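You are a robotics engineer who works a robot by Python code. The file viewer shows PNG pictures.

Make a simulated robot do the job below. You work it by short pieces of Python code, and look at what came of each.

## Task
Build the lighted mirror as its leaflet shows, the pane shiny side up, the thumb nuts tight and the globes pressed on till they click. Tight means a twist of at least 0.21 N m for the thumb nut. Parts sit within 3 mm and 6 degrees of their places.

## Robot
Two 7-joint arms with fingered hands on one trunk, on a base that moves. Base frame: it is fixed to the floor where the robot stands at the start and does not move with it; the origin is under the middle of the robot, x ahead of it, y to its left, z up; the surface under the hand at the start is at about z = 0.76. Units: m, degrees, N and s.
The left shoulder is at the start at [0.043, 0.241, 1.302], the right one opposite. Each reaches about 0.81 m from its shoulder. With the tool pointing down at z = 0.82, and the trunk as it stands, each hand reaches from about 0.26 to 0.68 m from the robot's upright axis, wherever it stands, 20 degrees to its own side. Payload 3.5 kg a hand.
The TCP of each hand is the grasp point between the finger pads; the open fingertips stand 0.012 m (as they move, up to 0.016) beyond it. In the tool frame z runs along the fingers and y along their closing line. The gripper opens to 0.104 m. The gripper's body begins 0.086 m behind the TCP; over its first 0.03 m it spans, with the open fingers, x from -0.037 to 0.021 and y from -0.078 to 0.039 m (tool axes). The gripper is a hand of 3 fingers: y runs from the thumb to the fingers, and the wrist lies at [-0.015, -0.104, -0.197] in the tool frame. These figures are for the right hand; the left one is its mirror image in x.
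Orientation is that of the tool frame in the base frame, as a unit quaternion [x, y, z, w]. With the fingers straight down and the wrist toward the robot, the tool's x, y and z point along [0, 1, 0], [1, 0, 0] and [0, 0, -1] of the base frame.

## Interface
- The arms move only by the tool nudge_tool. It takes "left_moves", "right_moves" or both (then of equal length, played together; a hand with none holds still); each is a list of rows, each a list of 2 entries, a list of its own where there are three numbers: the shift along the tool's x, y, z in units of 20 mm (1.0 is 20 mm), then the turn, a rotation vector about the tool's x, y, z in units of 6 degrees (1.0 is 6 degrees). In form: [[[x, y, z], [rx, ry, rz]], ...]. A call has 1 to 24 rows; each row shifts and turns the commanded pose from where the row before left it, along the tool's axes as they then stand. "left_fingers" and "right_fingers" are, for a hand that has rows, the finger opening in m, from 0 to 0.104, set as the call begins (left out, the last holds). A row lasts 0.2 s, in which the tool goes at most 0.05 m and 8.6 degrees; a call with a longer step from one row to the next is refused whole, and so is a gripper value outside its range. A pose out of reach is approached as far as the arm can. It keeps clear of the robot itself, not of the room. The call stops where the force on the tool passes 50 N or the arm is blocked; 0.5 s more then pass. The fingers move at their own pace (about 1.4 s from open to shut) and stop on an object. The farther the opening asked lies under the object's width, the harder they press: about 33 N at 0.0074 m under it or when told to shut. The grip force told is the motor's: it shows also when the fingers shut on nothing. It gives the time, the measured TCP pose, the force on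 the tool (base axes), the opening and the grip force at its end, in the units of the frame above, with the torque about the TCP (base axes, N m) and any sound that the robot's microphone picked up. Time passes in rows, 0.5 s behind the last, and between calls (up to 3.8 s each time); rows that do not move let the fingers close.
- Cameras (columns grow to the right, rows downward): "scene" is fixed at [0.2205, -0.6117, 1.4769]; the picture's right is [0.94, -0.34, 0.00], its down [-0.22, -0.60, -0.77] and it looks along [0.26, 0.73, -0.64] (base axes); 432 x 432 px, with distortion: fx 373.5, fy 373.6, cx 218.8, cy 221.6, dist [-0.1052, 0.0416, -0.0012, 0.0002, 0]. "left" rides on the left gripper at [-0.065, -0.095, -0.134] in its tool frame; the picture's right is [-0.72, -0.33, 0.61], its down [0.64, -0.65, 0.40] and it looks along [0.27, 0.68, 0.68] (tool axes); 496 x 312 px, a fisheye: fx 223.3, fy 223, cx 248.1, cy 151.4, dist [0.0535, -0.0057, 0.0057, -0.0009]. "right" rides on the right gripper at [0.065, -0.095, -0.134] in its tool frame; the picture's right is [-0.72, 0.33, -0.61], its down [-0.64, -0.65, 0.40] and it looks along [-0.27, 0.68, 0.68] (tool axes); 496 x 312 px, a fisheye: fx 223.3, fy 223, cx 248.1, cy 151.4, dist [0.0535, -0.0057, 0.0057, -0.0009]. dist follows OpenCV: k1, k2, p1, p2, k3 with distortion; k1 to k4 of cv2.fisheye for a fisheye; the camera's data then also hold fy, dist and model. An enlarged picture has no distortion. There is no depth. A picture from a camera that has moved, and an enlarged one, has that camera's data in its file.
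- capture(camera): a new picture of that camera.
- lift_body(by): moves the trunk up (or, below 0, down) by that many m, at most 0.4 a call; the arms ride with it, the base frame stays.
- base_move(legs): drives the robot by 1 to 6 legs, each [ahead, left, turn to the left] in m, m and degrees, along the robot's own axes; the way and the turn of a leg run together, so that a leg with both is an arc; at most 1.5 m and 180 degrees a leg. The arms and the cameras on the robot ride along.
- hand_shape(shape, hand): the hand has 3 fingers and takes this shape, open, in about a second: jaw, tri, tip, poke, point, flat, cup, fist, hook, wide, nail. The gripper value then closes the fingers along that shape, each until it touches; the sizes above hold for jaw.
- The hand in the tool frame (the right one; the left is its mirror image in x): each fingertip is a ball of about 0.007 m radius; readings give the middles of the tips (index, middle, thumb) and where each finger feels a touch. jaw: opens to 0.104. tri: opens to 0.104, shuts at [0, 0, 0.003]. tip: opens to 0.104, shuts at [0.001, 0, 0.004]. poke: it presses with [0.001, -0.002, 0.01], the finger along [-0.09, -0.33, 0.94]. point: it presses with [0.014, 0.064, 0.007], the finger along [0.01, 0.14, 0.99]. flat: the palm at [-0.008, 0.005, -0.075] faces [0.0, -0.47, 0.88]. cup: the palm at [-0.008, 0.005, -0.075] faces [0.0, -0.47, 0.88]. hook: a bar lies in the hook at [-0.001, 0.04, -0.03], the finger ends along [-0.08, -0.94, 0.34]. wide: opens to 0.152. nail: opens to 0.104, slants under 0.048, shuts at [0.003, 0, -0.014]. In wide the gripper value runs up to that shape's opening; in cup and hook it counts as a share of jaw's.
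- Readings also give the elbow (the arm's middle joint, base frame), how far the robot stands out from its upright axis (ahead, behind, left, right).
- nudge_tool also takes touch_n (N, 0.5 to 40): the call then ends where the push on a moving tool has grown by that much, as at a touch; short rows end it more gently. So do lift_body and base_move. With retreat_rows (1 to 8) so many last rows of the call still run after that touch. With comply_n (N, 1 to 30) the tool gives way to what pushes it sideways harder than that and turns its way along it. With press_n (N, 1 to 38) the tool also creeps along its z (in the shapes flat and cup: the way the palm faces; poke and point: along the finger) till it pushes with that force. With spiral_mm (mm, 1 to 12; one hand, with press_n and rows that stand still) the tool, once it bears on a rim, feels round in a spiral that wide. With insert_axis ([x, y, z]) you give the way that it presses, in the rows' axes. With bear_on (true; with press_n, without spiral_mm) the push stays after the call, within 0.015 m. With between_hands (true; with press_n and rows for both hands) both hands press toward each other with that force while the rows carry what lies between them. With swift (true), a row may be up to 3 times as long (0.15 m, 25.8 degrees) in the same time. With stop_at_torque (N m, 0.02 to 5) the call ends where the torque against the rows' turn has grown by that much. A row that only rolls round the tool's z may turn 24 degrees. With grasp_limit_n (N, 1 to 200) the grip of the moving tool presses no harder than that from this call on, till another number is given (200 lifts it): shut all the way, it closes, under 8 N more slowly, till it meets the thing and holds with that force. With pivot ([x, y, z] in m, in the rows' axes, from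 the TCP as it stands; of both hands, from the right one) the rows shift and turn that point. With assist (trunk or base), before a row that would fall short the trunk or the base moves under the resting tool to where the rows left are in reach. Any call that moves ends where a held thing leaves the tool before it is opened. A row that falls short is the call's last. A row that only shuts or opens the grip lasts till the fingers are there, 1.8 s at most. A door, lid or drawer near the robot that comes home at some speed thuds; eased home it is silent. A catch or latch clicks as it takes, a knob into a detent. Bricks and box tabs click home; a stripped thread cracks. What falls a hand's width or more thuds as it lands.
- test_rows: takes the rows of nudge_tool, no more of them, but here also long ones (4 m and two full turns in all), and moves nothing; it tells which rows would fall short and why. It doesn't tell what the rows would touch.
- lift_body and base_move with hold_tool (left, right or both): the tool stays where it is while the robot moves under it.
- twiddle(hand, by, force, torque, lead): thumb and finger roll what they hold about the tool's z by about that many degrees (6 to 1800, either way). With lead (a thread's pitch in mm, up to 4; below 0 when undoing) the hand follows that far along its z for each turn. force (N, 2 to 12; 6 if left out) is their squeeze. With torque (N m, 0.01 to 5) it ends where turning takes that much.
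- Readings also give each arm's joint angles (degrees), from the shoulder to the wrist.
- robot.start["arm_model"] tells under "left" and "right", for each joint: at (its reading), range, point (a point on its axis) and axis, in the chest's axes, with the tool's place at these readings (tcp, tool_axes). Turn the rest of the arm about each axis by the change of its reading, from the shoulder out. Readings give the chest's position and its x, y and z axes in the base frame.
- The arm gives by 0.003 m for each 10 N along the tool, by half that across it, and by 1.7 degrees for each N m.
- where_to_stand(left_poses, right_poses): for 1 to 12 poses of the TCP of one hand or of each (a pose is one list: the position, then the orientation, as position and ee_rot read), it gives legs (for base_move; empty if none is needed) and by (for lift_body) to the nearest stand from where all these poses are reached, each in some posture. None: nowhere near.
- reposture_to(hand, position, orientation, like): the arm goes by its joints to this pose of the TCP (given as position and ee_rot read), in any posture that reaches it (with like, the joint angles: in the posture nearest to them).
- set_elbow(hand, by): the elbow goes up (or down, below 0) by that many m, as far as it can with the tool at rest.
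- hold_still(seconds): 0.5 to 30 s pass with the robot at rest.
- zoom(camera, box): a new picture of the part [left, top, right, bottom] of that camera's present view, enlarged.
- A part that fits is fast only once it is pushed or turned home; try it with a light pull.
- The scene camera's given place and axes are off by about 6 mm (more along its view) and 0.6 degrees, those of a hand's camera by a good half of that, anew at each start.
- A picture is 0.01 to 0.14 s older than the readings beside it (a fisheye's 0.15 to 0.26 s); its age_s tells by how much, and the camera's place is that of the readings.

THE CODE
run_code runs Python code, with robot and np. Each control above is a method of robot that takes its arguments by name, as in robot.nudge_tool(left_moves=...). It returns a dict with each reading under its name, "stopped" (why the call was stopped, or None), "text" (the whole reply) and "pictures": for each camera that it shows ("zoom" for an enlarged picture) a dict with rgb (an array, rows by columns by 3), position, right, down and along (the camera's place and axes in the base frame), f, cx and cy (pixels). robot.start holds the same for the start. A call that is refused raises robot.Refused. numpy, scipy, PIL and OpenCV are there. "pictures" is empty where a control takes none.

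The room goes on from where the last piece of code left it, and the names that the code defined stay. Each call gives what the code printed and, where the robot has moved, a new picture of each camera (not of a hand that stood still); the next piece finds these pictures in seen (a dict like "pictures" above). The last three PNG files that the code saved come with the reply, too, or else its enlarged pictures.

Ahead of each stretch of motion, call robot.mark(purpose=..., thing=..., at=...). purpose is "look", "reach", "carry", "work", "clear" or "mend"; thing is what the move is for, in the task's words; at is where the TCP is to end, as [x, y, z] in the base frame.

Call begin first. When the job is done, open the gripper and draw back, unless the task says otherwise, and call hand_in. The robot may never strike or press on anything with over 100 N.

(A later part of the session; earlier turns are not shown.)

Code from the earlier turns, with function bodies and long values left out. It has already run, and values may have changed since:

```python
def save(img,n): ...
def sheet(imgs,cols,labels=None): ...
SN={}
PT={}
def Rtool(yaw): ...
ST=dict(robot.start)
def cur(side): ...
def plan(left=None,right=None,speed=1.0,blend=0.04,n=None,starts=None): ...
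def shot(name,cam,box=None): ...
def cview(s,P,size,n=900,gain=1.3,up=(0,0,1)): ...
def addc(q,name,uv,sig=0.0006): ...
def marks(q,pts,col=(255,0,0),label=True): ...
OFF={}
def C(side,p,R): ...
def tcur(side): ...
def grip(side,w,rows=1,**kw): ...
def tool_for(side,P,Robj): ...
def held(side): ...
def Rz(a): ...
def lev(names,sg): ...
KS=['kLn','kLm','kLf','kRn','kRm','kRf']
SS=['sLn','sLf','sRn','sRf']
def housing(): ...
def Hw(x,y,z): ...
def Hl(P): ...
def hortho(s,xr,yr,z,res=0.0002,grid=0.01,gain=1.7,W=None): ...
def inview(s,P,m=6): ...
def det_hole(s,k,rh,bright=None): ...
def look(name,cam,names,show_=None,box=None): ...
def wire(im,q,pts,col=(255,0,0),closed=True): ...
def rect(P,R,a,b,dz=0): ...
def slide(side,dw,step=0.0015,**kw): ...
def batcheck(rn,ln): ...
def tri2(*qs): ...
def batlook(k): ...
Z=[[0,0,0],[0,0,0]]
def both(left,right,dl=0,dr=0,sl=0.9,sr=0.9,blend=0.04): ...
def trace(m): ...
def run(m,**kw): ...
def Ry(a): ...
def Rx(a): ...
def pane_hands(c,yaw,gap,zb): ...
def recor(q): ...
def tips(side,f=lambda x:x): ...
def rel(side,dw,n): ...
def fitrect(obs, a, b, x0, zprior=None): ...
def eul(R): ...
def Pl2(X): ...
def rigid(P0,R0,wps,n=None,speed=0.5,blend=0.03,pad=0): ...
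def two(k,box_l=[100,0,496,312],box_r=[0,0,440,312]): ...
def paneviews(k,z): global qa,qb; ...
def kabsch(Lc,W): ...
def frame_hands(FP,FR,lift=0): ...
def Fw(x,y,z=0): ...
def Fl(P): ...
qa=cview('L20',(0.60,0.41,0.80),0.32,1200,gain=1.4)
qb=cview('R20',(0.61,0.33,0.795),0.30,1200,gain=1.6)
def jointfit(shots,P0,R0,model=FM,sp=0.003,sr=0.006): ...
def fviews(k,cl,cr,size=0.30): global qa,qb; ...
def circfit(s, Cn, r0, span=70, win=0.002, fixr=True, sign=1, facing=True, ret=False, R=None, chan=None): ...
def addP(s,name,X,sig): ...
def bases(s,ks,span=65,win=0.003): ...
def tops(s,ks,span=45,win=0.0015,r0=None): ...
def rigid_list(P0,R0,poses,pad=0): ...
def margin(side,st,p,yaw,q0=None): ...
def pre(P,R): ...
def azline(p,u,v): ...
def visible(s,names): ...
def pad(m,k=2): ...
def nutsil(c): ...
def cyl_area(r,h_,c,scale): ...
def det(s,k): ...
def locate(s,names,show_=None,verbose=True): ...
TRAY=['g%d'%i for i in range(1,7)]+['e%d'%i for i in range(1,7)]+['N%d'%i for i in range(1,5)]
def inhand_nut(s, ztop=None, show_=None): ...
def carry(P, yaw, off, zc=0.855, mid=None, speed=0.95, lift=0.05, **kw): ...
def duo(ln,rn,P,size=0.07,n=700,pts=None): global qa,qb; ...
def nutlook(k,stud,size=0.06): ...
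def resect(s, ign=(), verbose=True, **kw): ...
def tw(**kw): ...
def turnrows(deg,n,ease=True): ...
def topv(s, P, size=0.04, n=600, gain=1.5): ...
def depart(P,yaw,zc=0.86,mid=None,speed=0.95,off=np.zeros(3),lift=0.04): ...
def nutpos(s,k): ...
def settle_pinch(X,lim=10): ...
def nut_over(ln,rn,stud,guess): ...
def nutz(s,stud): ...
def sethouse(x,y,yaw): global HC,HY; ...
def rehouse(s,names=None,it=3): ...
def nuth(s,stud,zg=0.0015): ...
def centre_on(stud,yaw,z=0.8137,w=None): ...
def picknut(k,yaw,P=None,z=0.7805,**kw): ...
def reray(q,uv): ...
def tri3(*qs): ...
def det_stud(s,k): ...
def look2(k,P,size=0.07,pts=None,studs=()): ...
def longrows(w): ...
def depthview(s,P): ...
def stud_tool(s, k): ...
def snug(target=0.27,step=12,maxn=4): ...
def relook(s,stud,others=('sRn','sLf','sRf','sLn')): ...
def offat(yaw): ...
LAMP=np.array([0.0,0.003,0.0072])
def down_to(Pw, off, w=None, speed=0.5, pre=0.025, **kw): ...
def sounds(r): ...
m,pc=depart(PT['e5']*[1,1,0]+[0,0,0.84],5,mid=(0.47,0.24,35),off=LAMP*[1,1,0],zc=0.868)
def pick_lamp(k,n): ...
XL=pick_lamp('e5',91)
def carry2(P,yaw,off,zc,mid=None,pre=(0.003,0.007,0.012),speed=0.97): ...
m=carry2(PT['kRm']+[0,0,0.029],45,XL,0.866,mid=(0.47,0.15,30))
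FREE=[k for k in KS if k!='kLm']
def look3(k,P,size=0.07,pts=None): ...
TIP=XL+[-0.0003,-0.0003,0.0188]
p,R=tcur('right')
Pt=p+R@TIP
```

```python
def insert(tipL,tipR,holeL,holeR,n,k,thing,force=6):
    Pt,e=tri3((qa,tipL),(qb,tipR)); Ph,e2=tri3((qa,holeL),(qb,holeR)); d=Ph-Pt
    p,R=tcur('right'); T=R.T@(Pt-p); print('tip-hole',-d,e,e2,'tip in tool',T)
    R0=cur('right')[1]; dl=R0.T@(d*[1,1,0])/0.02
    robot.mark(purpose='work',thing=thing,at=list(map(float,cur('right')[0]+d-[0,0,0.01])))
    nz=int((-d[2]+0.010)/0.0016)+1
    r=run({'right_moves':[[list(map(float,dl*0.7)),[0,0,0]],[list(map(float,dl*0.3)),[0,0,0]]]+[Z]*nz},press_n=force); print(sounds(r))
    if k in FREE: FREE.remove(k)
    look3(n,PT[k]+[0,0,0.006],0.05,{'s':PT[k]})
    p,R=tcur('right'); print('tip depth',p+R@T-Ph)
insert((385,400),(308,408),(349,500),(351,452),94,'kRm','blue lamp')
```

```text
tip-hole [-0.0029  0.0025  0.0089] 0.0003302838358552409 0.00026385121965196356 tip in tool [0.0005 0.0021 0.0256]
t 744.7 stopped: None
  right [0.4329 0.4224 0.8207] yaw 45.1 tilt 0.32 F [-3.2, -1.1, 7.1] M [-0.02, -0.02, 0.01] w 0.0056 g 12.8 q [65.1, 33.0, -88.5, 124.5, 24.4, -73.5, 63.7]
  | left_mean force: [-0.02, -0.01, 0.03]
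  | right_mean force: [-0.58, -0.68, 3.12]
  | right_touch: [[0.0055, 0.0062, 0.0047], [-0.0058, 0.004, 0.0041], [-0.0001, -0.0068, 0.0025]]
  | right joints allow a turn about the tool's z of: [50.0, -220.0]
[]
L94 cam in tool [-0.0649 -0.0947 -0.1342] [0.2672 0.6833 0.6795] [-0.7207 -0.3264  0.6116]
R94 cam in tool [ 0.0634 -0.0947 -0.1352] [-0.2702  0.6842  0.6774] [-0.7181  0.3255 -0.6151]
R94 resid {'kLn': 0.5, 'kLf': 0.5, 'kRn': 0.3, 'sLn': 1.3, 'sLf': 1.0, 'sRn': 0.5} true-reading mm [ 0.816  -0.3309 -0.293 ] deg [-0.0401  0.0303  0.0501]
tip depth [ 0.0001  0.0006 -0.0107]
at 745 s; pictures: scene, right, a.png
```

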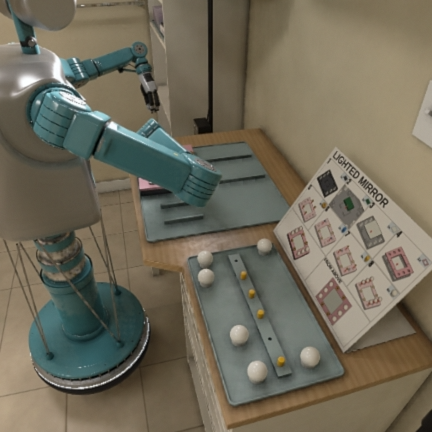

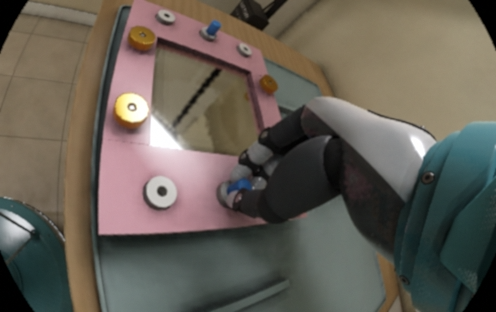

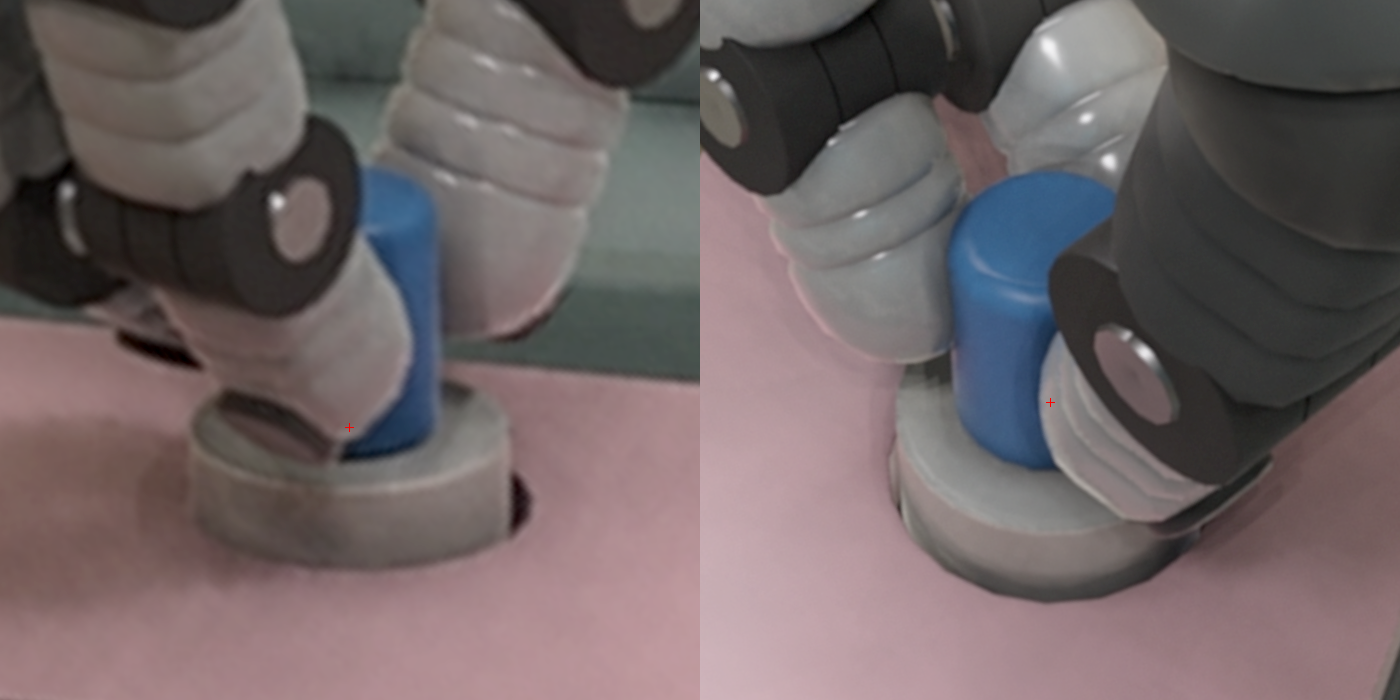

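```python
def fetch(k,yaw,n,thing,prev,zc=0.868,wopen=0.03,mid=None,hz=0.84,off=None):
    robot.mark(purpose='clear',thing=prev,at=list(map(float,cur('right')[0]+[0,0,0.04])))
    grip('right',wopen,1)
    OFF['right']=(np.array([0.0008,0.0008,0.0008]),np.eye(3))
    off=LAMP if off is None else off
    m,pc=depart(PT[k]*[1,1,0]+[0,0,hz],yaw,mid=mid or (0.47,0.24,(yaw+45)/2+5),off=off*[1,1,0],zc=zc)
    m['right_moves']=m['right_moves'][:24]
    t=robot.test_rows(**m)['text']; print(len(m['right_moves']),t[:200])
    if not t.startswith('every'): return False
    robot.mark(purpose='reach',thing=thing,at=[float(pc[0]),float(pc[1]),0.793])
    r=run(m)
    shot('R%d'%n,'right'); locate('R%d'%n,TRAY,'b.png')
    p,R=tcur('right'); print('in tool',R.T@(PT[k]-p))
    return True
if fetch('e2',22,95,'yellow lamp','blue lamp'):
    XL=pick_lamp('e2',96)
```

```text
t 746.5 stopped: None
  right [0.4328 0.4224 0.8206] yaw 45.1 tilt 0.26 F [-0.3, 0.4, 0.5] M [-0.01, 0.0, 0.01] w 0.0296 g 0.0 q [65.0, 33.0, -88.4, 124.6, 24.4, -73.6, 63.7]
  | left_mean force: [-0.23, -0.04, 0.15]
  | right_mean force: [-0.13, -0.33, 0.6]
  | right joints allow a turn about the tool's z of: [50.0, -220.0]
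  tips [[0.0093, 0.0225, 0.0043], [-0.009, 0.0217, 0.004], [-0.0007, -0.023, 0.0025]]
16 every row is in reach
right fingertips at the last pose, as now bent (base frame): [[0.518, -0.023, 0.834], [0.525, -0.039, 0.834], [0.48, -0.049, 0.835]]
t 749.8 stopped: None
  right [ 0.5038 -0.0383  0.8354] yaw 22.3 tilt 0.16 F [-0.2, 0.0, 0.2] M [0.02, 0.01, 0.03] w 0.0298 g 0.1 q [53.0, 104.9, -83.6, 113.2, 78.1, -13.6, 8.4]
  | left_mean force: [-0.09, -0.03, 0.16]
  | right_mean force: [0.12, 0.41, 0.28]
  | right joints allow a turn about the tool's z of: [0.0, 0.0]
R95 cam in tool [ 0.0651 -0.0946 -0.1374] [-0.2707  0.6837  0.6777] [-0.7184  0.3251 -0.615 ]
R95 resid {'g1': 0.2, 'g2': 0.2, 'g3': 0.4, 'e2': 0.5, 'e3': 0.2, 'e4': 0.2} true-reading mm [-0.1663  1.9453  1.24  ] deg [-0.008   0.0849  0.0242]
in tool [-0.001   0.0006  0.0511]
t 750.6 stopped: None
  right [ 0.5023 -0.0387  0.7955] yaw 22.3 tilt 0.16 F [-0.7, -0.5, 0.3] M [0.03, 0.02, 0.02] w 0.0288 g 0.0 q [54.2, 99.7, -90.4, 108.6, 64.5, -8.9, 19.7]
  | right joints allow a turn about the tool's z of: [0.0, 0.0]
R96 cam in tool [ 0.0655 -0.0939 -0.1348] [-0.2693  0.6844  0.6776] [-0.7186  0.3255 -0.6145]
R96 resid {'g1': 0.1, 'g2': 0.1, 'g3': 0.1, 'e3': 0.2, 'e4': 0.2} true-reading mm [-0.7237  1.0707  1.4373] deg [-0.1183  0.1803  0.0455]
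lamp in tool [-0.0006  0.003   0.0114]
t 752.0 stopped: None
  right [ 0.5005 -0.0394  0.7892] yaw 22.3 tilt 0.11 F [0.7, 0.7, -0.1] M [0.02, -0.02, 0.0] w 0.0079 g 8.6 q [54.4, 99.5, -91.4, 108.2, 63.1, -8.3, 20.8]
  | left_mean force: [-0.25, -0.22, 0.07]
  | right_mean force: [0.46, -0.02, 0.14]
  | right_touch: [[0.0061, 0.0059, 0.0043], [-0.0032, 0.0046, 0.0044], [-0.0001, -0.0057, 0.0017]]
  | right joints allow a turn about the tool's z of: [0.0, 0.0]
[[0.0097, 0.0099, 0.0036], [-0.0086, 0.009, 0.0029], [-0.0004, -0.0124, 0.0024]]
R97 cam in tool [ 0.0647 -0.0949 -0.1373] [-0.2695  0.6838  0.6781] [-0.7188  0.3258 -0.6141]
R97 resid {'g1': 0.1, 'g2': 0.1, 'g3': 0.1, 'e3': 0.1, 'e4': 0.2} true-reading mm [0.4164 0.573  2.2533] deg [-0.0395  0.0228  0.0177]
held at [0.0003 0.0041 0.0059]
at 752 s; pictures: scene, right, b.png, a.png
```

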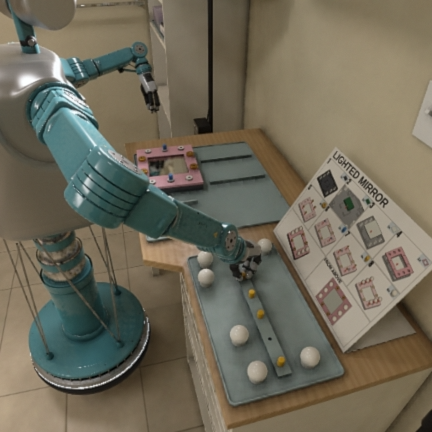

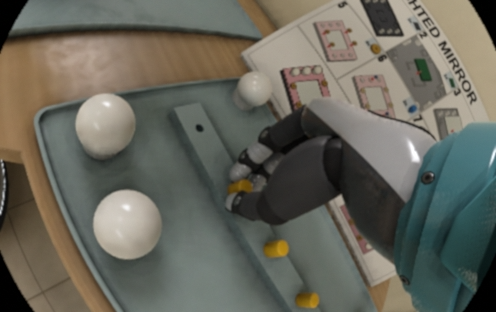

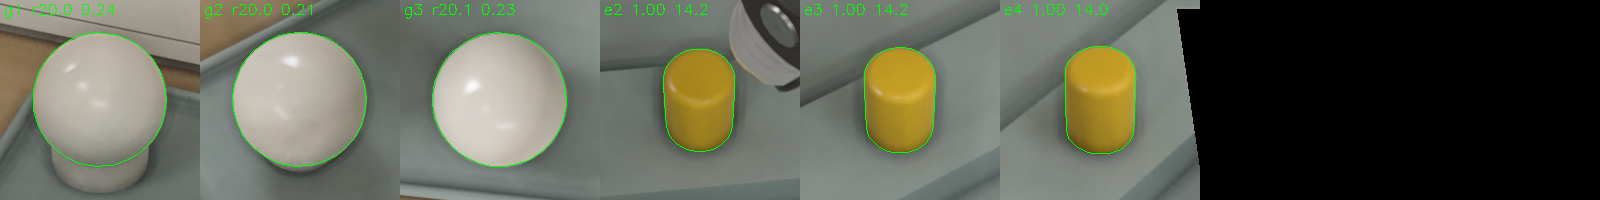

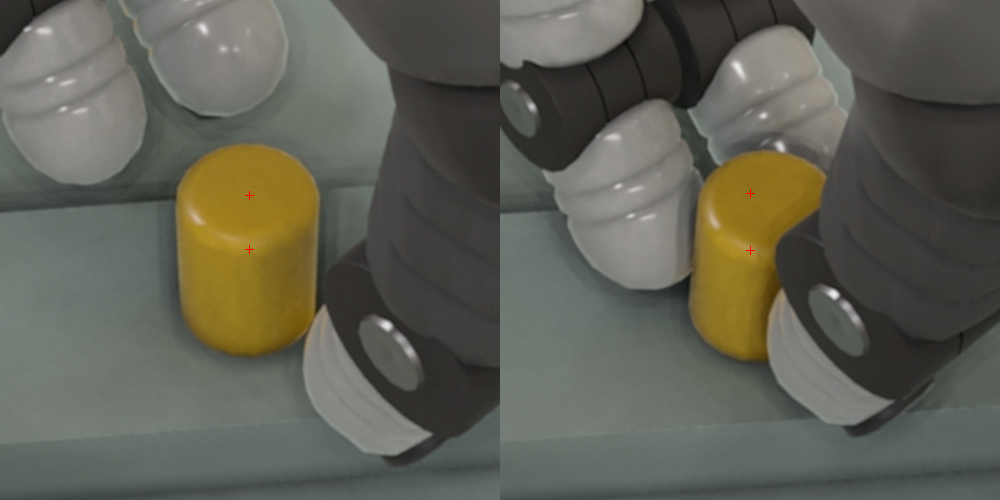

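```python
def bring(e,k,n,thing,yaw=45,mid=(0.48,0.24,38)):
    global TIP
    TRAY.remove(e)
    OFF['right']=(np.array([0.001,-0.0005,0.001]),np.eye(3))
    m=carry2(PT[k]+[0,0,0.031],yaw,XL,0.872,mid=mid)
    t=robot.test_rows(**m)['text']; print(len(m['right_moves']),t[:200])
    if not t.startswith('every'): return
    robot.mark(purpose='carry',thing=thing,at=list(map(float,PT[k]+[0,0,0.016])))
    r=run(m)
    TIP=XL+[0,-0.0003,0.0186]
    look3(n,PT[k]+[0,0,0.012],0.05)
    p,R=tcur('right'); Pt=p+R@TIP; print(Pt-PT[k])
    duo('L%d'%n,'R%d'%n,PT[k]+[0,0,0.012],0.05,pts={'s':PT[k],'t':Pt})
bring('e2','kLf',98,'yellow lamp')
```

```text
22 every row is in reach
right fingertips at the last pose, as now bent (base frame): [[0.524, 0.636, 0.836], [0.536, 0.622, 0.837], [0.514, 0.614, 0.837]]
t 756.9 stopped: None
  right [0.5252 0.6213 0.8418] yaw 44.7 tilt 0.32 F [-0.2, 0.8, -0.3] M [0.02, -0.04, 0.04] w 0.0051 g 12.2 q [78.4, -4.8, -88.3, 68.7, 41.5, -60.4, 51.7]
  | right_touch: [[0.0062, 0.0072, 0.0038], [-0.0058, 0.0039, 0.0051], [0.002, -0.0051, 0.0027]]
  | right joints allow a turn about the tool's z of: [50.0, -60.0]
L98 cam in tool [-0.065  -0.0947 -0.134 ] [0.2684 0.6834 0.6789] [-0.7197 -0.3262  0.6128]
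R98 cam in tool [ 0.0646 -0.0937 -0.1355] [-0.2672  0.6847  0.6781] [-0.7198  0.326  -0.6128]
R98 resid {'kLn': 0.8, 'kLf': 0.3, 'sLn': 0.7, 'sLf': 0.3} true-reading mm [0.5384 0.4542 0.739 ] deg [ 0.1327  0.0589 -0.0102]
[ 0.0034 -0.0023  0.0126]
at 757 s; pictures: scene, right, a.png
```

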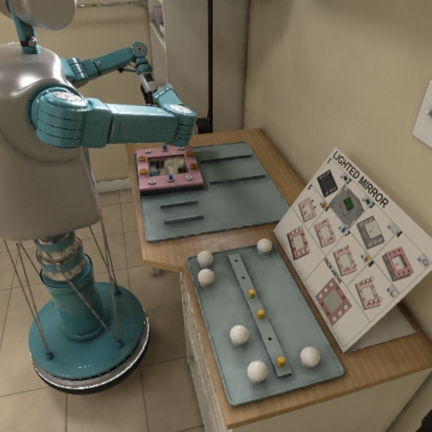

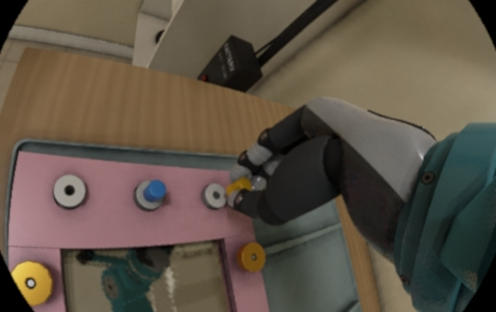

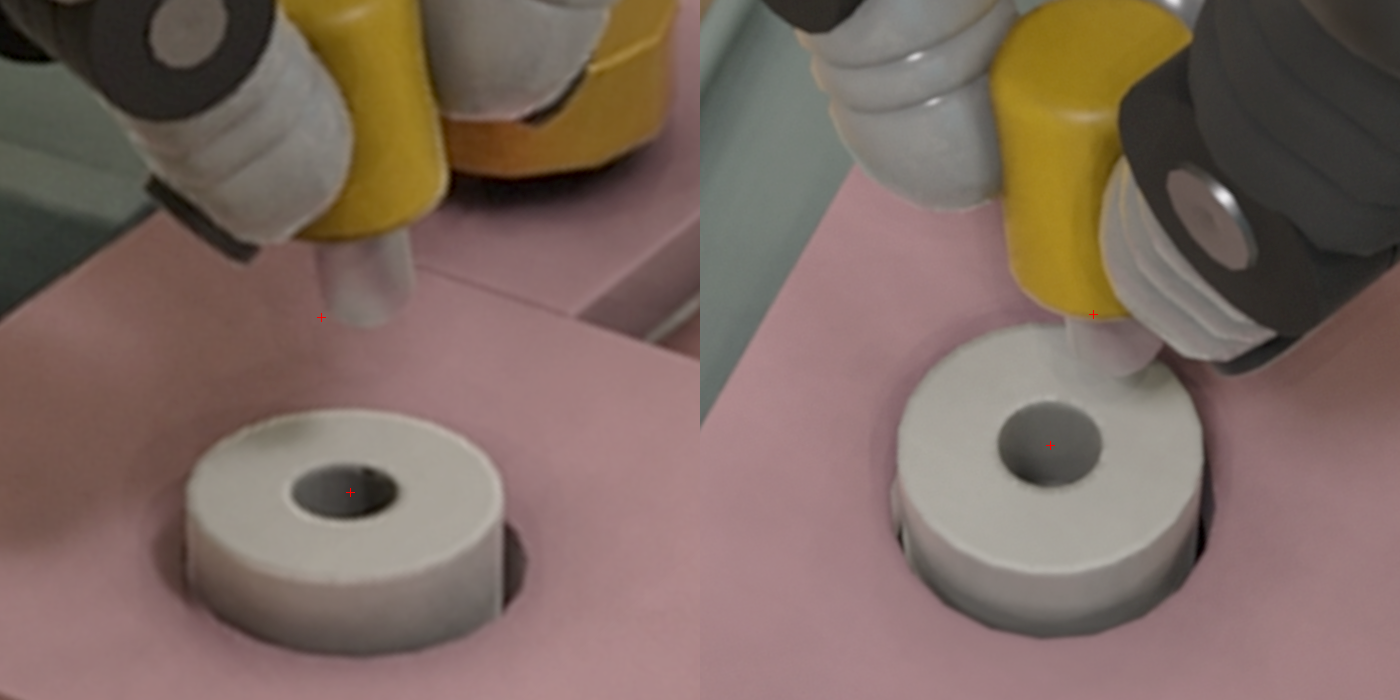

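```python
def insert(tipL,tipR,holeL,holeR,n,k,thing,force=6):
    Pt,e=tri3((qa,tipL),(qb,tipR)); Ph,e2=tri3((qa,holeL),(qb,holeR)); d=Ph-Pt
    p,R=tcur('right'); T=R.T@(Pt-p); print('tip-hole',-d,e,e2,'tip in tool',T)
    G=np.array([-0.0005,0.0026,0]); lean=(T-G)*[1,1,0]*0.85   # shift that brings the grip over the hole
    R0=cur('right')[1]; dl=R0.T@(d*[1,1,0])/0.02
    robot.mark(purpose='work',thing=thing,at=list(map(float,cur('right')[0]+d-[0,0,0.01])))
    row=lambda v:[list(map(float,v)),[0,0,0]]
    n1=max(2,int(round((-d[2]+0.003)/0.0026)))
    rows=[row(dl*0.6),row(dl*0.4)]+[Z]*(n1-2)+[row(lean/0.02/3)]*3+[Z]*6
    r=run({'right_moves':rows},press_n=force); print(sounds(r))
    if k in FREE: FREE.remove(k)
    look3(n,PT[k]+[0,0,0.006],0.05,{'s':PT[k]})
    p,R=tcur('right'); print('tip depth',p+R@T-Ph)
insert((369,311),(416,355),(345,491),(350,444),99,'kLf','yellow lamp')
```

```text
tip-hole [ 0.0004 -0.0048  0.0125] 0.00018534472004949712 9.675169671932172e-05 tip in tool [0.0005 0.0001 0.0248]
t 760.1 stopped: None
  right [0.5238 0.6268 0.8182] yaw 44.6 tilt 0.26 F [-0.2, -2.2, 5.8] M [0.01, -0.04, 0.0] w 0.0062 g 12.2 q [75.9, -6.4, -89.2, 65.2, 39.3, -57.8, 51.6]
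  | left_mean force: [-0.06, 0.31, -0.12]
  | right_mean force: [0.04, -1.25, 5.29]
  | right_touch: [[0.0068, 0.0063, 0.0035], [-0.0055, 0.0029, 0.0066], [0.0007, -0.0055, 0.0032]]
  | right joints allow a turn about the tool's z of: [40.0, -60.0]
[]
L99 cam in tool [-0.0651 -0.0947 -0.134 ] [0.2684 0.6835 0.6788] [-0.7196 -0.3263  0.613 ]
R99 cam in tool [ 0.0632 -0.0949 -0.1362] [-0.266   0.6846  0.6786] [-0.7202  0.3268 -0.6119]
R99 resid {'kLn': 0.9, 'sLn': 0.8, 'sLf': 0.3} true-reading mm [ 0.3852 -1.1271  1.348 ] deg [0.088  0.0706 0.1046]
tip depth [-0.0012 -0.0008 -0.0105]
at 760 s; pictures: scene, right, a.png
```

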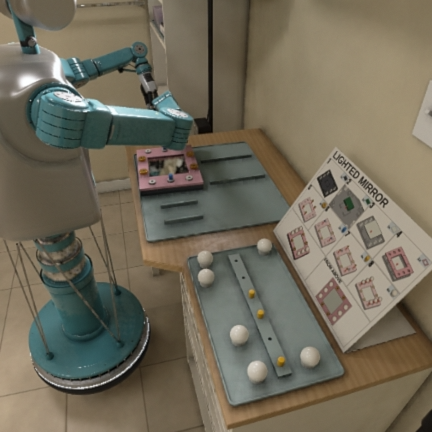

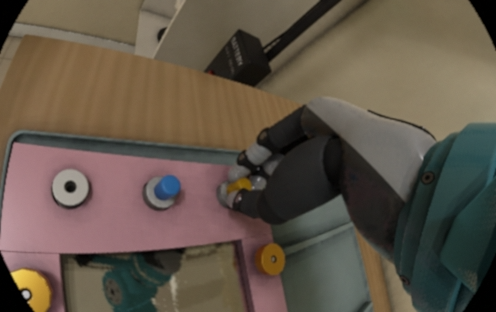

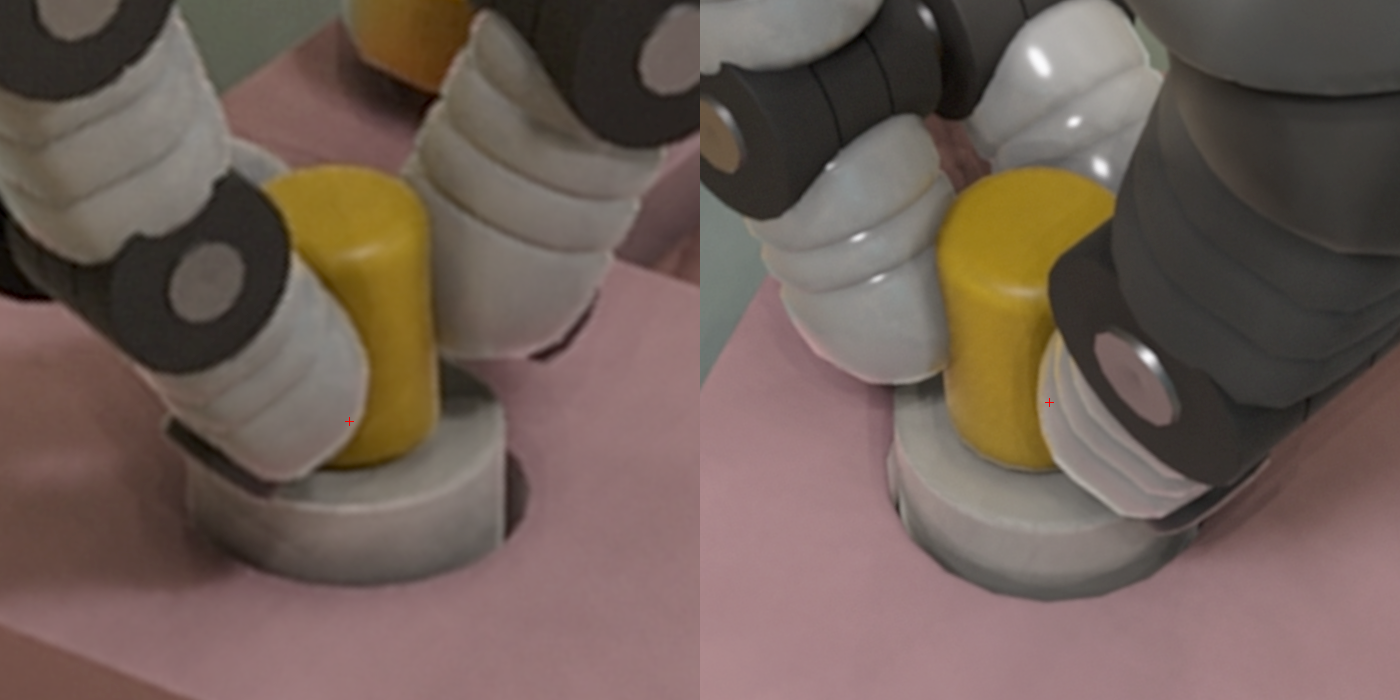

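```python
LAMP=np.array([0.0,0.003,0.0076])
if fetch('e3',42,100,'yellow lamp','yellow lamp',mid=(0.48,0.24,44)):
    XL=pick_lamp('e3',101)
```

```text
t 761.9 stopped: None
  right [0.5237 0.6267 0.8182] yaw 44.6 tilt 0.26 F [0.6, 0.0, 0.4] M [-0.03, 0.01, -0.02] w 0.0304 g 0.0 q [75.9, -6.3, -89.1, 65.4, 39.2, -57.9, 51.7]
  | left_mean force: [-0.32, 0.17, -0.28]
  | right_mean force: [0.07, -0.24, 0.78]
  | right joints allow a turn about the tool's z of: [40.0, -60.0]
  tips [[0.0087, 0.022, 0.0042], [-0.0087, 0.0223, 0.0039], [-0.0001, -0.0235, 0.0026]]
21 every row is in reach
right fingertips at the last pose, as now bent (base frame): [[0.508, -0.081, 0.834], [0.52, -0.094, 0.834], [0.48, -0.117, 0.835]]
t 766.2 stopped: None
  right [ 0.4969 -0.1049  0.8361] yaw 42.4 tilt 0.36 F [0.2, -0.3, 0.8] M [0.0, -0.01, 0.03] w 0.0294 g 0.0 q [82.0, 103.8, -105.2, 91.5, 135.6, -37.3, -71.5]
  | left_mean force: [-0.19, 0.09, -0.2]
  | right_mean force: [-0.05, -0.27, -0.22]
  | right joints allow a turn about the tool's z of: [20.0, -130.0]
R100 cam in tool [ 0.0635 -0.0942 -0.1372] [-0.2685  0.6844  0.6778] [-0.7193  0.3256 -0.6137]
R100 resid {'g1': 0.2, 'g2': 0.1, 'g3': 0.1, 'e3': 0.2, 'e4': 0.1} true-reading mm [0.7495 1.2053 1.1361] deg [0.0555 0.0791 0.0403]
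in tool [0.002  0.0051 0.0517]
t 767.0 stopped: None
  right [ 0.4988 -0.1002  0.7965] yaw 42.5 tilt 0.23 F [0.0, -0.6, -0.5] M [-0.03, 0.0, 0.02] w 0.0291 g 0.2 q [83.3, 99.2, -114.1, 88.2, 144.7, -31.3, -81.1]
  | right joints allow a turn about the tool's z of: [20.0, -130.0]
R101 cam in tool [ 0.064  -0.0935 -0.1356] [-0.2698  0.6825  0.6793] [-0.7198  0.3256 -0.613 ]
R101 resid {'g1': 0.0, 'g2': 0.1, 'g3': 0.1, 'e4': 0.1} true-reading mm [0.4294 0.452  1.1074] deg [-0.1442  0.1828 -0.0349]
lamp in tool [0.0005 0.0011 0.0121]
t 768.5 stopped: None
  right [ 0.4957 -0.0998  0.7901] yaw 42.5 tilt 0.26 F [0.0, -0.1, -0.7] M [0.02, -0.03, 0.0] w 0.0064 g 9.0 q [83.4, 99.1, -115.2, 88.4, 145.8, -30.5, -82.3]
  | left_mean force: [0.02, 0.05, 0.03]
  | right_mean force: [0.43, -0.04, 0.15]
  | right_touch: [[0.0051, 0.0037, 0.0037], [-0.0066, 0.0055, 0.0046], [-0.0001, -0.0071, 0.0029]]
  | right joints allow a turn about the tool's z of: [20.0, -130.0]
[[0.0092, 0.0065, 0.0037], [-0.0092, 0.0082, 0.0042], [-0.0006, -0.0127, 0.003]]
R102 cam in tool [ 0.0639 -0.0953 -0.139 ] [-0.2718  0.6836  0.6773] [-0.7199  0.3226 -0.6145]
R102 resid {'g1': 0.1, 'g2': 0.1, 'g3': 0.2, 'e4': 0.1} true-reading mm [1.1094 0.9197 2.1882] deg [-0.076   0.0671 -0.0685]
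held at [-0.0018  0.0023  0.0067]
at 768 s; pictures: scene, right, b.png, a.png
```

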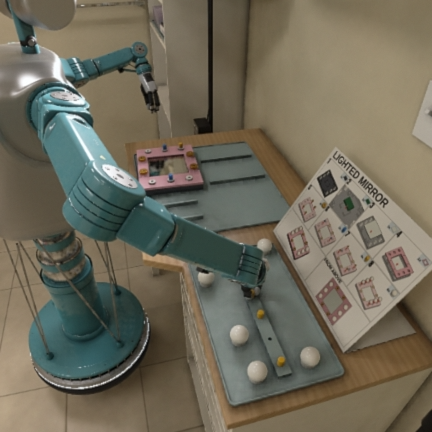

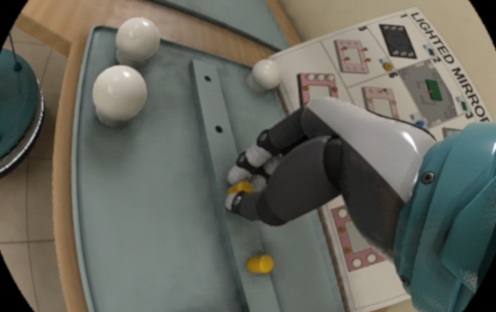

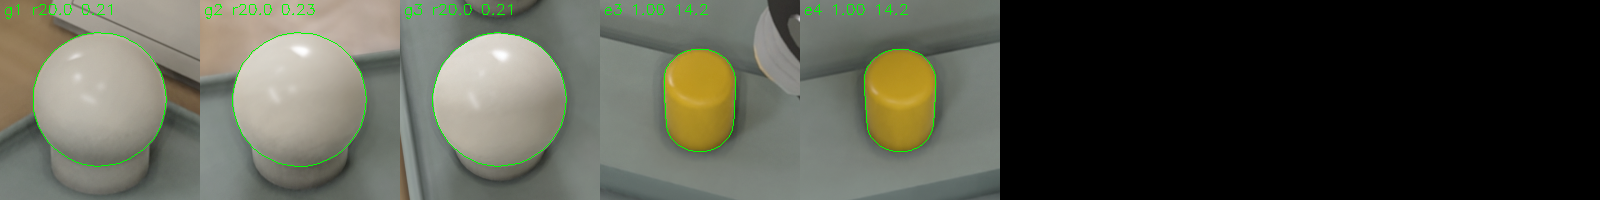

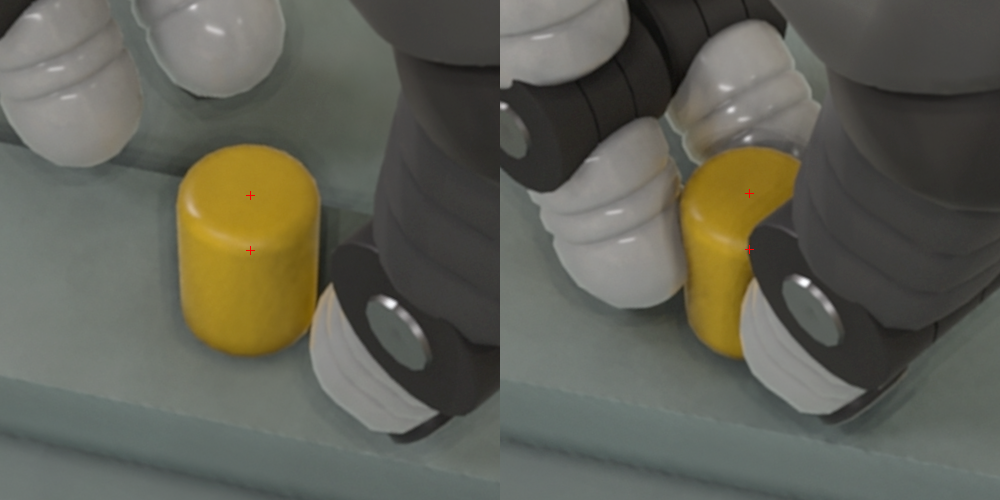

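```python
bring('e3','kLn',103,'yellow lamp',yaw=52,mid=(0.46,0.24,48))
```

```text
24 every row is in reach
right fingertips at the last pose, as now bent (base frame): [[0.399, 0.655, 0.839], [0.414, 0.645, 0.839], [0.395, 0.635, 0.84]]
t 773.8 stopped: None
  right [0.4034 0.6419 0.8429] yaw 51.7 tilt 0.41 F [0.5, 0.1, 0.4] M [0.02, 0.0, -0.04] w 0.0048 g 8.5 q [71.2, -8.0, -88.1, 85.5, 31.3, -72.1, 58.6]
  | right_touch: [[0.0053, 0.003, 0.0039], [-0.0055, 0.0041, 0.0033], [-0.0012, -0.0075, 0.0036]]
  | right joints allow a turn about the tool's z of: [40.0, -90.0]
L103 cam in tool [-0.0651 -0.0948 -0.134 ] [0.2683 0.6835 0.6789] [-0.7198 -0.3261  0.6128]
R103 cam in tool [ 0.0644 -0.0951 -0.1365] [-0.2701  0.6827  0.679 ] [-0.7186  0.3264 -0.6141]
R103 resid {'kLn': 0.3, 'sLn': 0.3, 'sLf': 0.2} true-reading mm [ 0.0972 -1.0505 -0.0267] deg [-0.1463  0.1425 -0.1574]
[ 0.0038 -0.0022  0.0121]
at 774 s; pictures: scene, right, a.png
```

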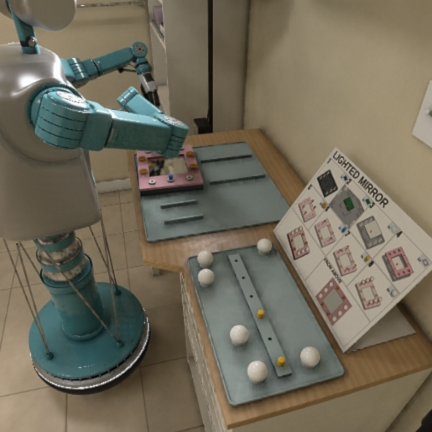

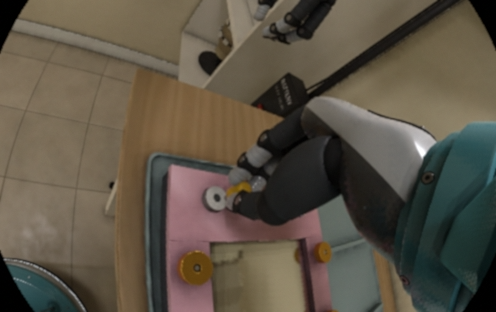

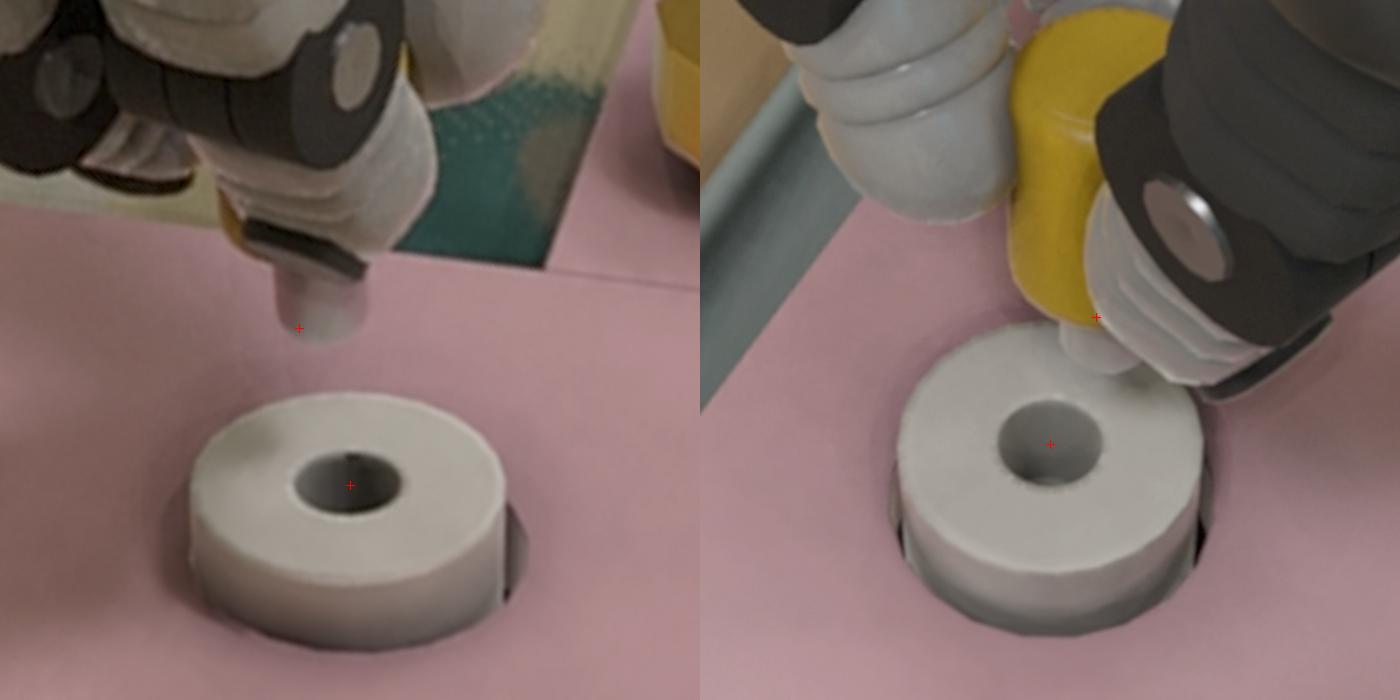

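```python
def gripc():
    t=ST.get('right_touch')
    try:
        a=np.array([np.array(x,float) for x in t]); return np.array([-0.0006+a[:,0].mean()*0.5,((a[0,1]+a[1,1])/2+a[2,1])/2+0.0022,0])
    except Exception as e:
        print('touch?',t); return None
print(ST['right_touch'],gripc())
def insert(tipL,tipR,holeL,holeR,n,k,thing,force=6,G=None):
    Pt,e=tri3((qa,tipL),(qb,tipR)); Ph,e2=tri3((qa,holeL),(qb,holeR)); d=Ph-Pt
    p,R=tcur('right'); T=R.T@(Pt-p); print('tip-hole',-d,e,e2,'tip in tool',T)
    if G is None: G=gripc()
    lean=(T-G)*[1,1,0]*0.8; print('lean',lean)
    R0=cur('right')[1]; dl=R0.T@(d*[1,1,0])/0.02
    robot.mark(purpose='work',thing=thing,at=list(map(float,cur('right')[0]+d-[0,0,0.01])))
    row=lambda v:[list(map(float,v)),[0,0,0]]
    n1=max(2,int(round((-d[2]+0.003)/0.0026)))
    rows=[row(dl*0.6),row(dl*0.4)]+[Z]*(n1-2)+[row(lean/0.02/3)]*3+[Z]*4
    r=run({'right_moves':rows},press_n=force); print(sounds(r))
    if k in FREE: FREE.remove(k)
    look3(n,PT[k]+[0,0,0.006],0.05,{'s':PT[k]})
    p,R=tcur('right'); print('tip depth',p+R@T-Ph)
insert((323,327),(408,350),(348,483),(350,442),104,'kLn','yellow lamp',G=np.array([-0.0009,0.0004,0]))
```

```text
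[[0.0053, 0.003, 0.0039], [-0.0055, 0.0041, 0.0033], [-0.0012, -0.0075, 0.0036]] [-0.0008  0.0002  0.    ]
tip-hole [ 0.0021 -0.0038  0.011 ] 0.0001290637445778895 2.3497659918036555e-06 tip in tool [-0.0014 -0.0003  0.0263]
lean [-0.0004 -0.0006  0.    ]
t 776.3 stopped: None
  right [0.401  0.6449 0.8206] yaw 51.7 tilt 0.46 F [-0.5, -2.6, 5.6] M [-0.03, 0.0, 0.0] w 0.0056 g 12.0 q [68.9, -8.9, -89.6, 82.4, 28.9, -69.4, 58.7]
  | left_mean force: [-0.03, -0.05, -0.18]
  | right_mean force: [-0.32, -1.38, 3.37]
  | right_touch: [[0.0055, 0.0023, 0.0028], [-0.0052, 0.0032, 0.0066], [-0.001, -0.0086, 0.0039]]
  | right joints allow a turn about the tool's z of: [40.0, -90.0]
[]
L104 cam in tool [-0.0651 -0.0947 -0.1341] [0.2684 0.6832 0.6791] [-0.7197 -0.3264  0.6128]
R104 cam in tool [ 0.0646 -0.0938 -0.1369] [-0.267   0.6829  0.68  ] [-0.7206  0.327  -0.6114]
no landmarks
no landmarks
R104 resid {'sLn': 0.1, 'sLf': 0.1} true-reading mm [-0.0119 -0.0883  0.8476] deg [-0.0778  0.373  -0.1276]
tip depth [-0.0004  0.0003 -0.0104]
at 776 s; pictures: scene, right, a.png
```

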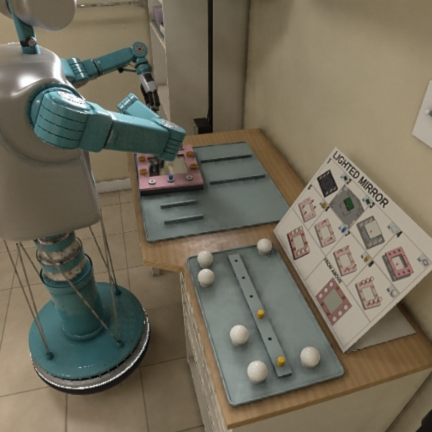

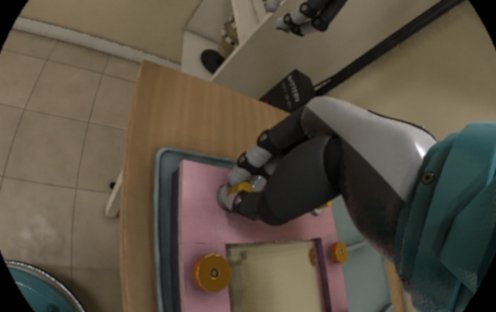

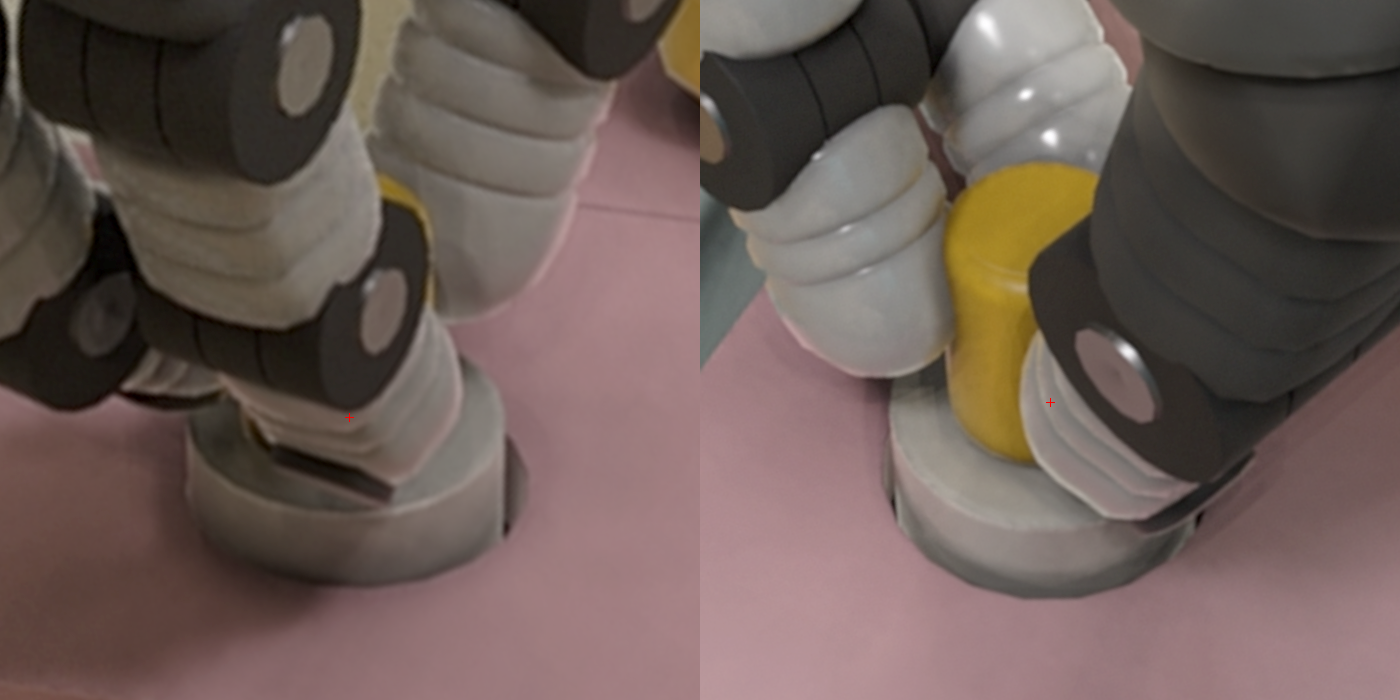

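```python
def pick_lamp(k,n):
    r=down_to(PT[k],LAMP+[0,0,-0.0005],0.028)
    s='R%d'%n; shot(s,'right',[0,0,400,312]); locate(s,[t for t in TRAY if t!=k])
    p,R=tcur('right'); X=R.T@(PT[k]-p)
    q=cview(s,PT[k],0.05,500); print('lamp in tool',X)
    d=X-LAMP-[-0.0004,0,0]
    im=marks(q,{'e':PT[k],'t':PT[k]+[0,0,0.0083]},label=False)
    if np.abs(d[:2]).max()>0.0045: save(im,'a.png'); print('too far off'); return None
    r=run({'right_moves':[[list(map(float,d*0.85/0.02)),[0,0,0]],Z,Z,Z,Z]},right_fingers=0.0,grasp_limit_n=12); print(ST['right_fingertips'])
    s='R%d'%(n+1); shot(s,'right',[0,0,400,312]); locate(s,[t for t in TRAY if t!=k])
    p,R=tcur('right'); X=R.T@(PT[k]-p); print('held at',X)
    save(sheet([im,marks(cview(s,PT[k],0.05,500),{'e':PT[k],'t':PT[k]+[0,0,0.0083]},label=False)],2),'a.png')
    return X
if fetch('e4',38,105,'yellow lamp','yellow lamp',mid=(0.46,0.24,46)):
    XL=pick_lamp('e4',106)
```

```text
t 778.5 stopped: None
  right [0.4008 0.6447 0.8211] yaw 51.7 tilt 0.46 F [0.3, 0.0, 0.5] M [0.0, 0.01, -0.02] w 0.0302 g 0.0 q [68.9, -8.8, -89.5, 82.7, 28.8, -69.6, 58.8]
  | left_mean force: [0.0, 0.09, 0.09]
  | right_mean force: [-0.21, -0.09, 0.33]
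  | right joints allow a turn about the tool's z of: [40.0, -90.0]
  tips [[0.0077, 0.0209, 0.0046], [-0.0089, 0.0214, 0.0038], [-0.0002, -0.0227, 0.0026]]
23 every row is in reach
right fingertips at the last pose, as now bent (base frame): [[0.502, -0.143, 0.837], [0.513, -0.156, 0.837], [0.472, -0.177, 0.838]]
t 783.2 stopped: None
  right [ 0.4914 -0.1632  0.8387] yaw 38.0 tilt 0.67 F [1.0, 0.5, -0.1] M [0.02, 0.01, 0.04] w 0.0303 g 0.1 q [81.8, 104.5, -106.0, 81.5, 143.5, -41.9, -79.7]
  | left_mean force: [-0.08, -0.02, -0.19]
  | right_mean force: [0.21, 0.06, -0.33]
  | right joints allow a turn about the tool's z of: [30.0, -120.0]
R105 cam in tool [ 0.0637 -0.0946 -0.1366] [-0.2646  0.6846  0.6793] [-0.719   0.3294 -0.612 ]
R105 resid {'g1': 0.1, 'g2': 0.1, 'g3': 0.2, 'g4': 0.1, 'g5': 0.1, 'e4': 0.3} true-reading mm [ 0.204  -0.0517  0.8328] deg [0.0214 0.1475 0.2061]
in tool [0.0008 0.0048 0.0539]
t 784.1 stopped: None
  right [ 0.4926 -0.1614  0.7925] yaw 37.8 tilt 0.32 F [0.2, -0.1, 0.8] M [0.02, -0.02, -0.01] w 0.0279 g 0.1 q [84.7, 98.8, -117.9, 76.0, 156.5, -38.0, -91.0]
  | right joints allow a turn about the tool's z of: [30.0, -100.0]
R106 cam in tool [ 0.0633 -0.0938 -0.138 ] [-0.2697  0.6842  0.6776] [-0.7183  0.3257 -0.6148]
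R106 resid {'g2': 0.1, 'g1': 0.1, 'g3': 0.1, 'g4': 0.1, 'g5': 0.1} true-reading mm [0.9118 1.2958 1.3893] deg [-0.0331  0.129   0.0896]
lamp in tool [-0.001   0.0009  0.0083]
t 785.6 stopped: None
  right [ 0.4914 -0.1621  0.7934] yaw 37.8 tilt 0.32 F [0.9, -0.6, 0.2] M [0.0, 0.0, -0.04] w 0.008 g 8.4 q [84.7, 99.0, -118.1, 75.9, 156.7, -38.1, -91.4]
  | left_mean force: [-0.14, -0.27, 0.0]
  | right_mean force: [0.03, 0.19, -0.07]
  | right_touch: [[0.005, 0.0036, 0.0035], [-0.0046, 0.0051, 0.0052], [-0.0001, -0.007, 0.0015]]
  | right joints allow a turn about the tool's z of: [30.0, -100.0]
[[0.0088, 0.0071, 0.004], [-0.0079, 0.0096, 0.0028], [-0.0003, -0.0128, 0.0021]]
R107 cam in tool [ 0.0642 -0.0942 -0.1368] [-0.2687  0.6831  0.6791] [-0.7186  0.3274 -0.6136]
R107 resid {'g2': 0.1, 'g1': 0.1, 'g3': 0.3, 'g4': 0.1, 'g5': 0.1} true-reading mm [0.7928 0.8564 1.0003] deg [-0.0821  0.0696  0.0884]
held at [-0.0009  0.0026  0.0088]
at 786 s; pictures: scene, right, b.png, a.png
```

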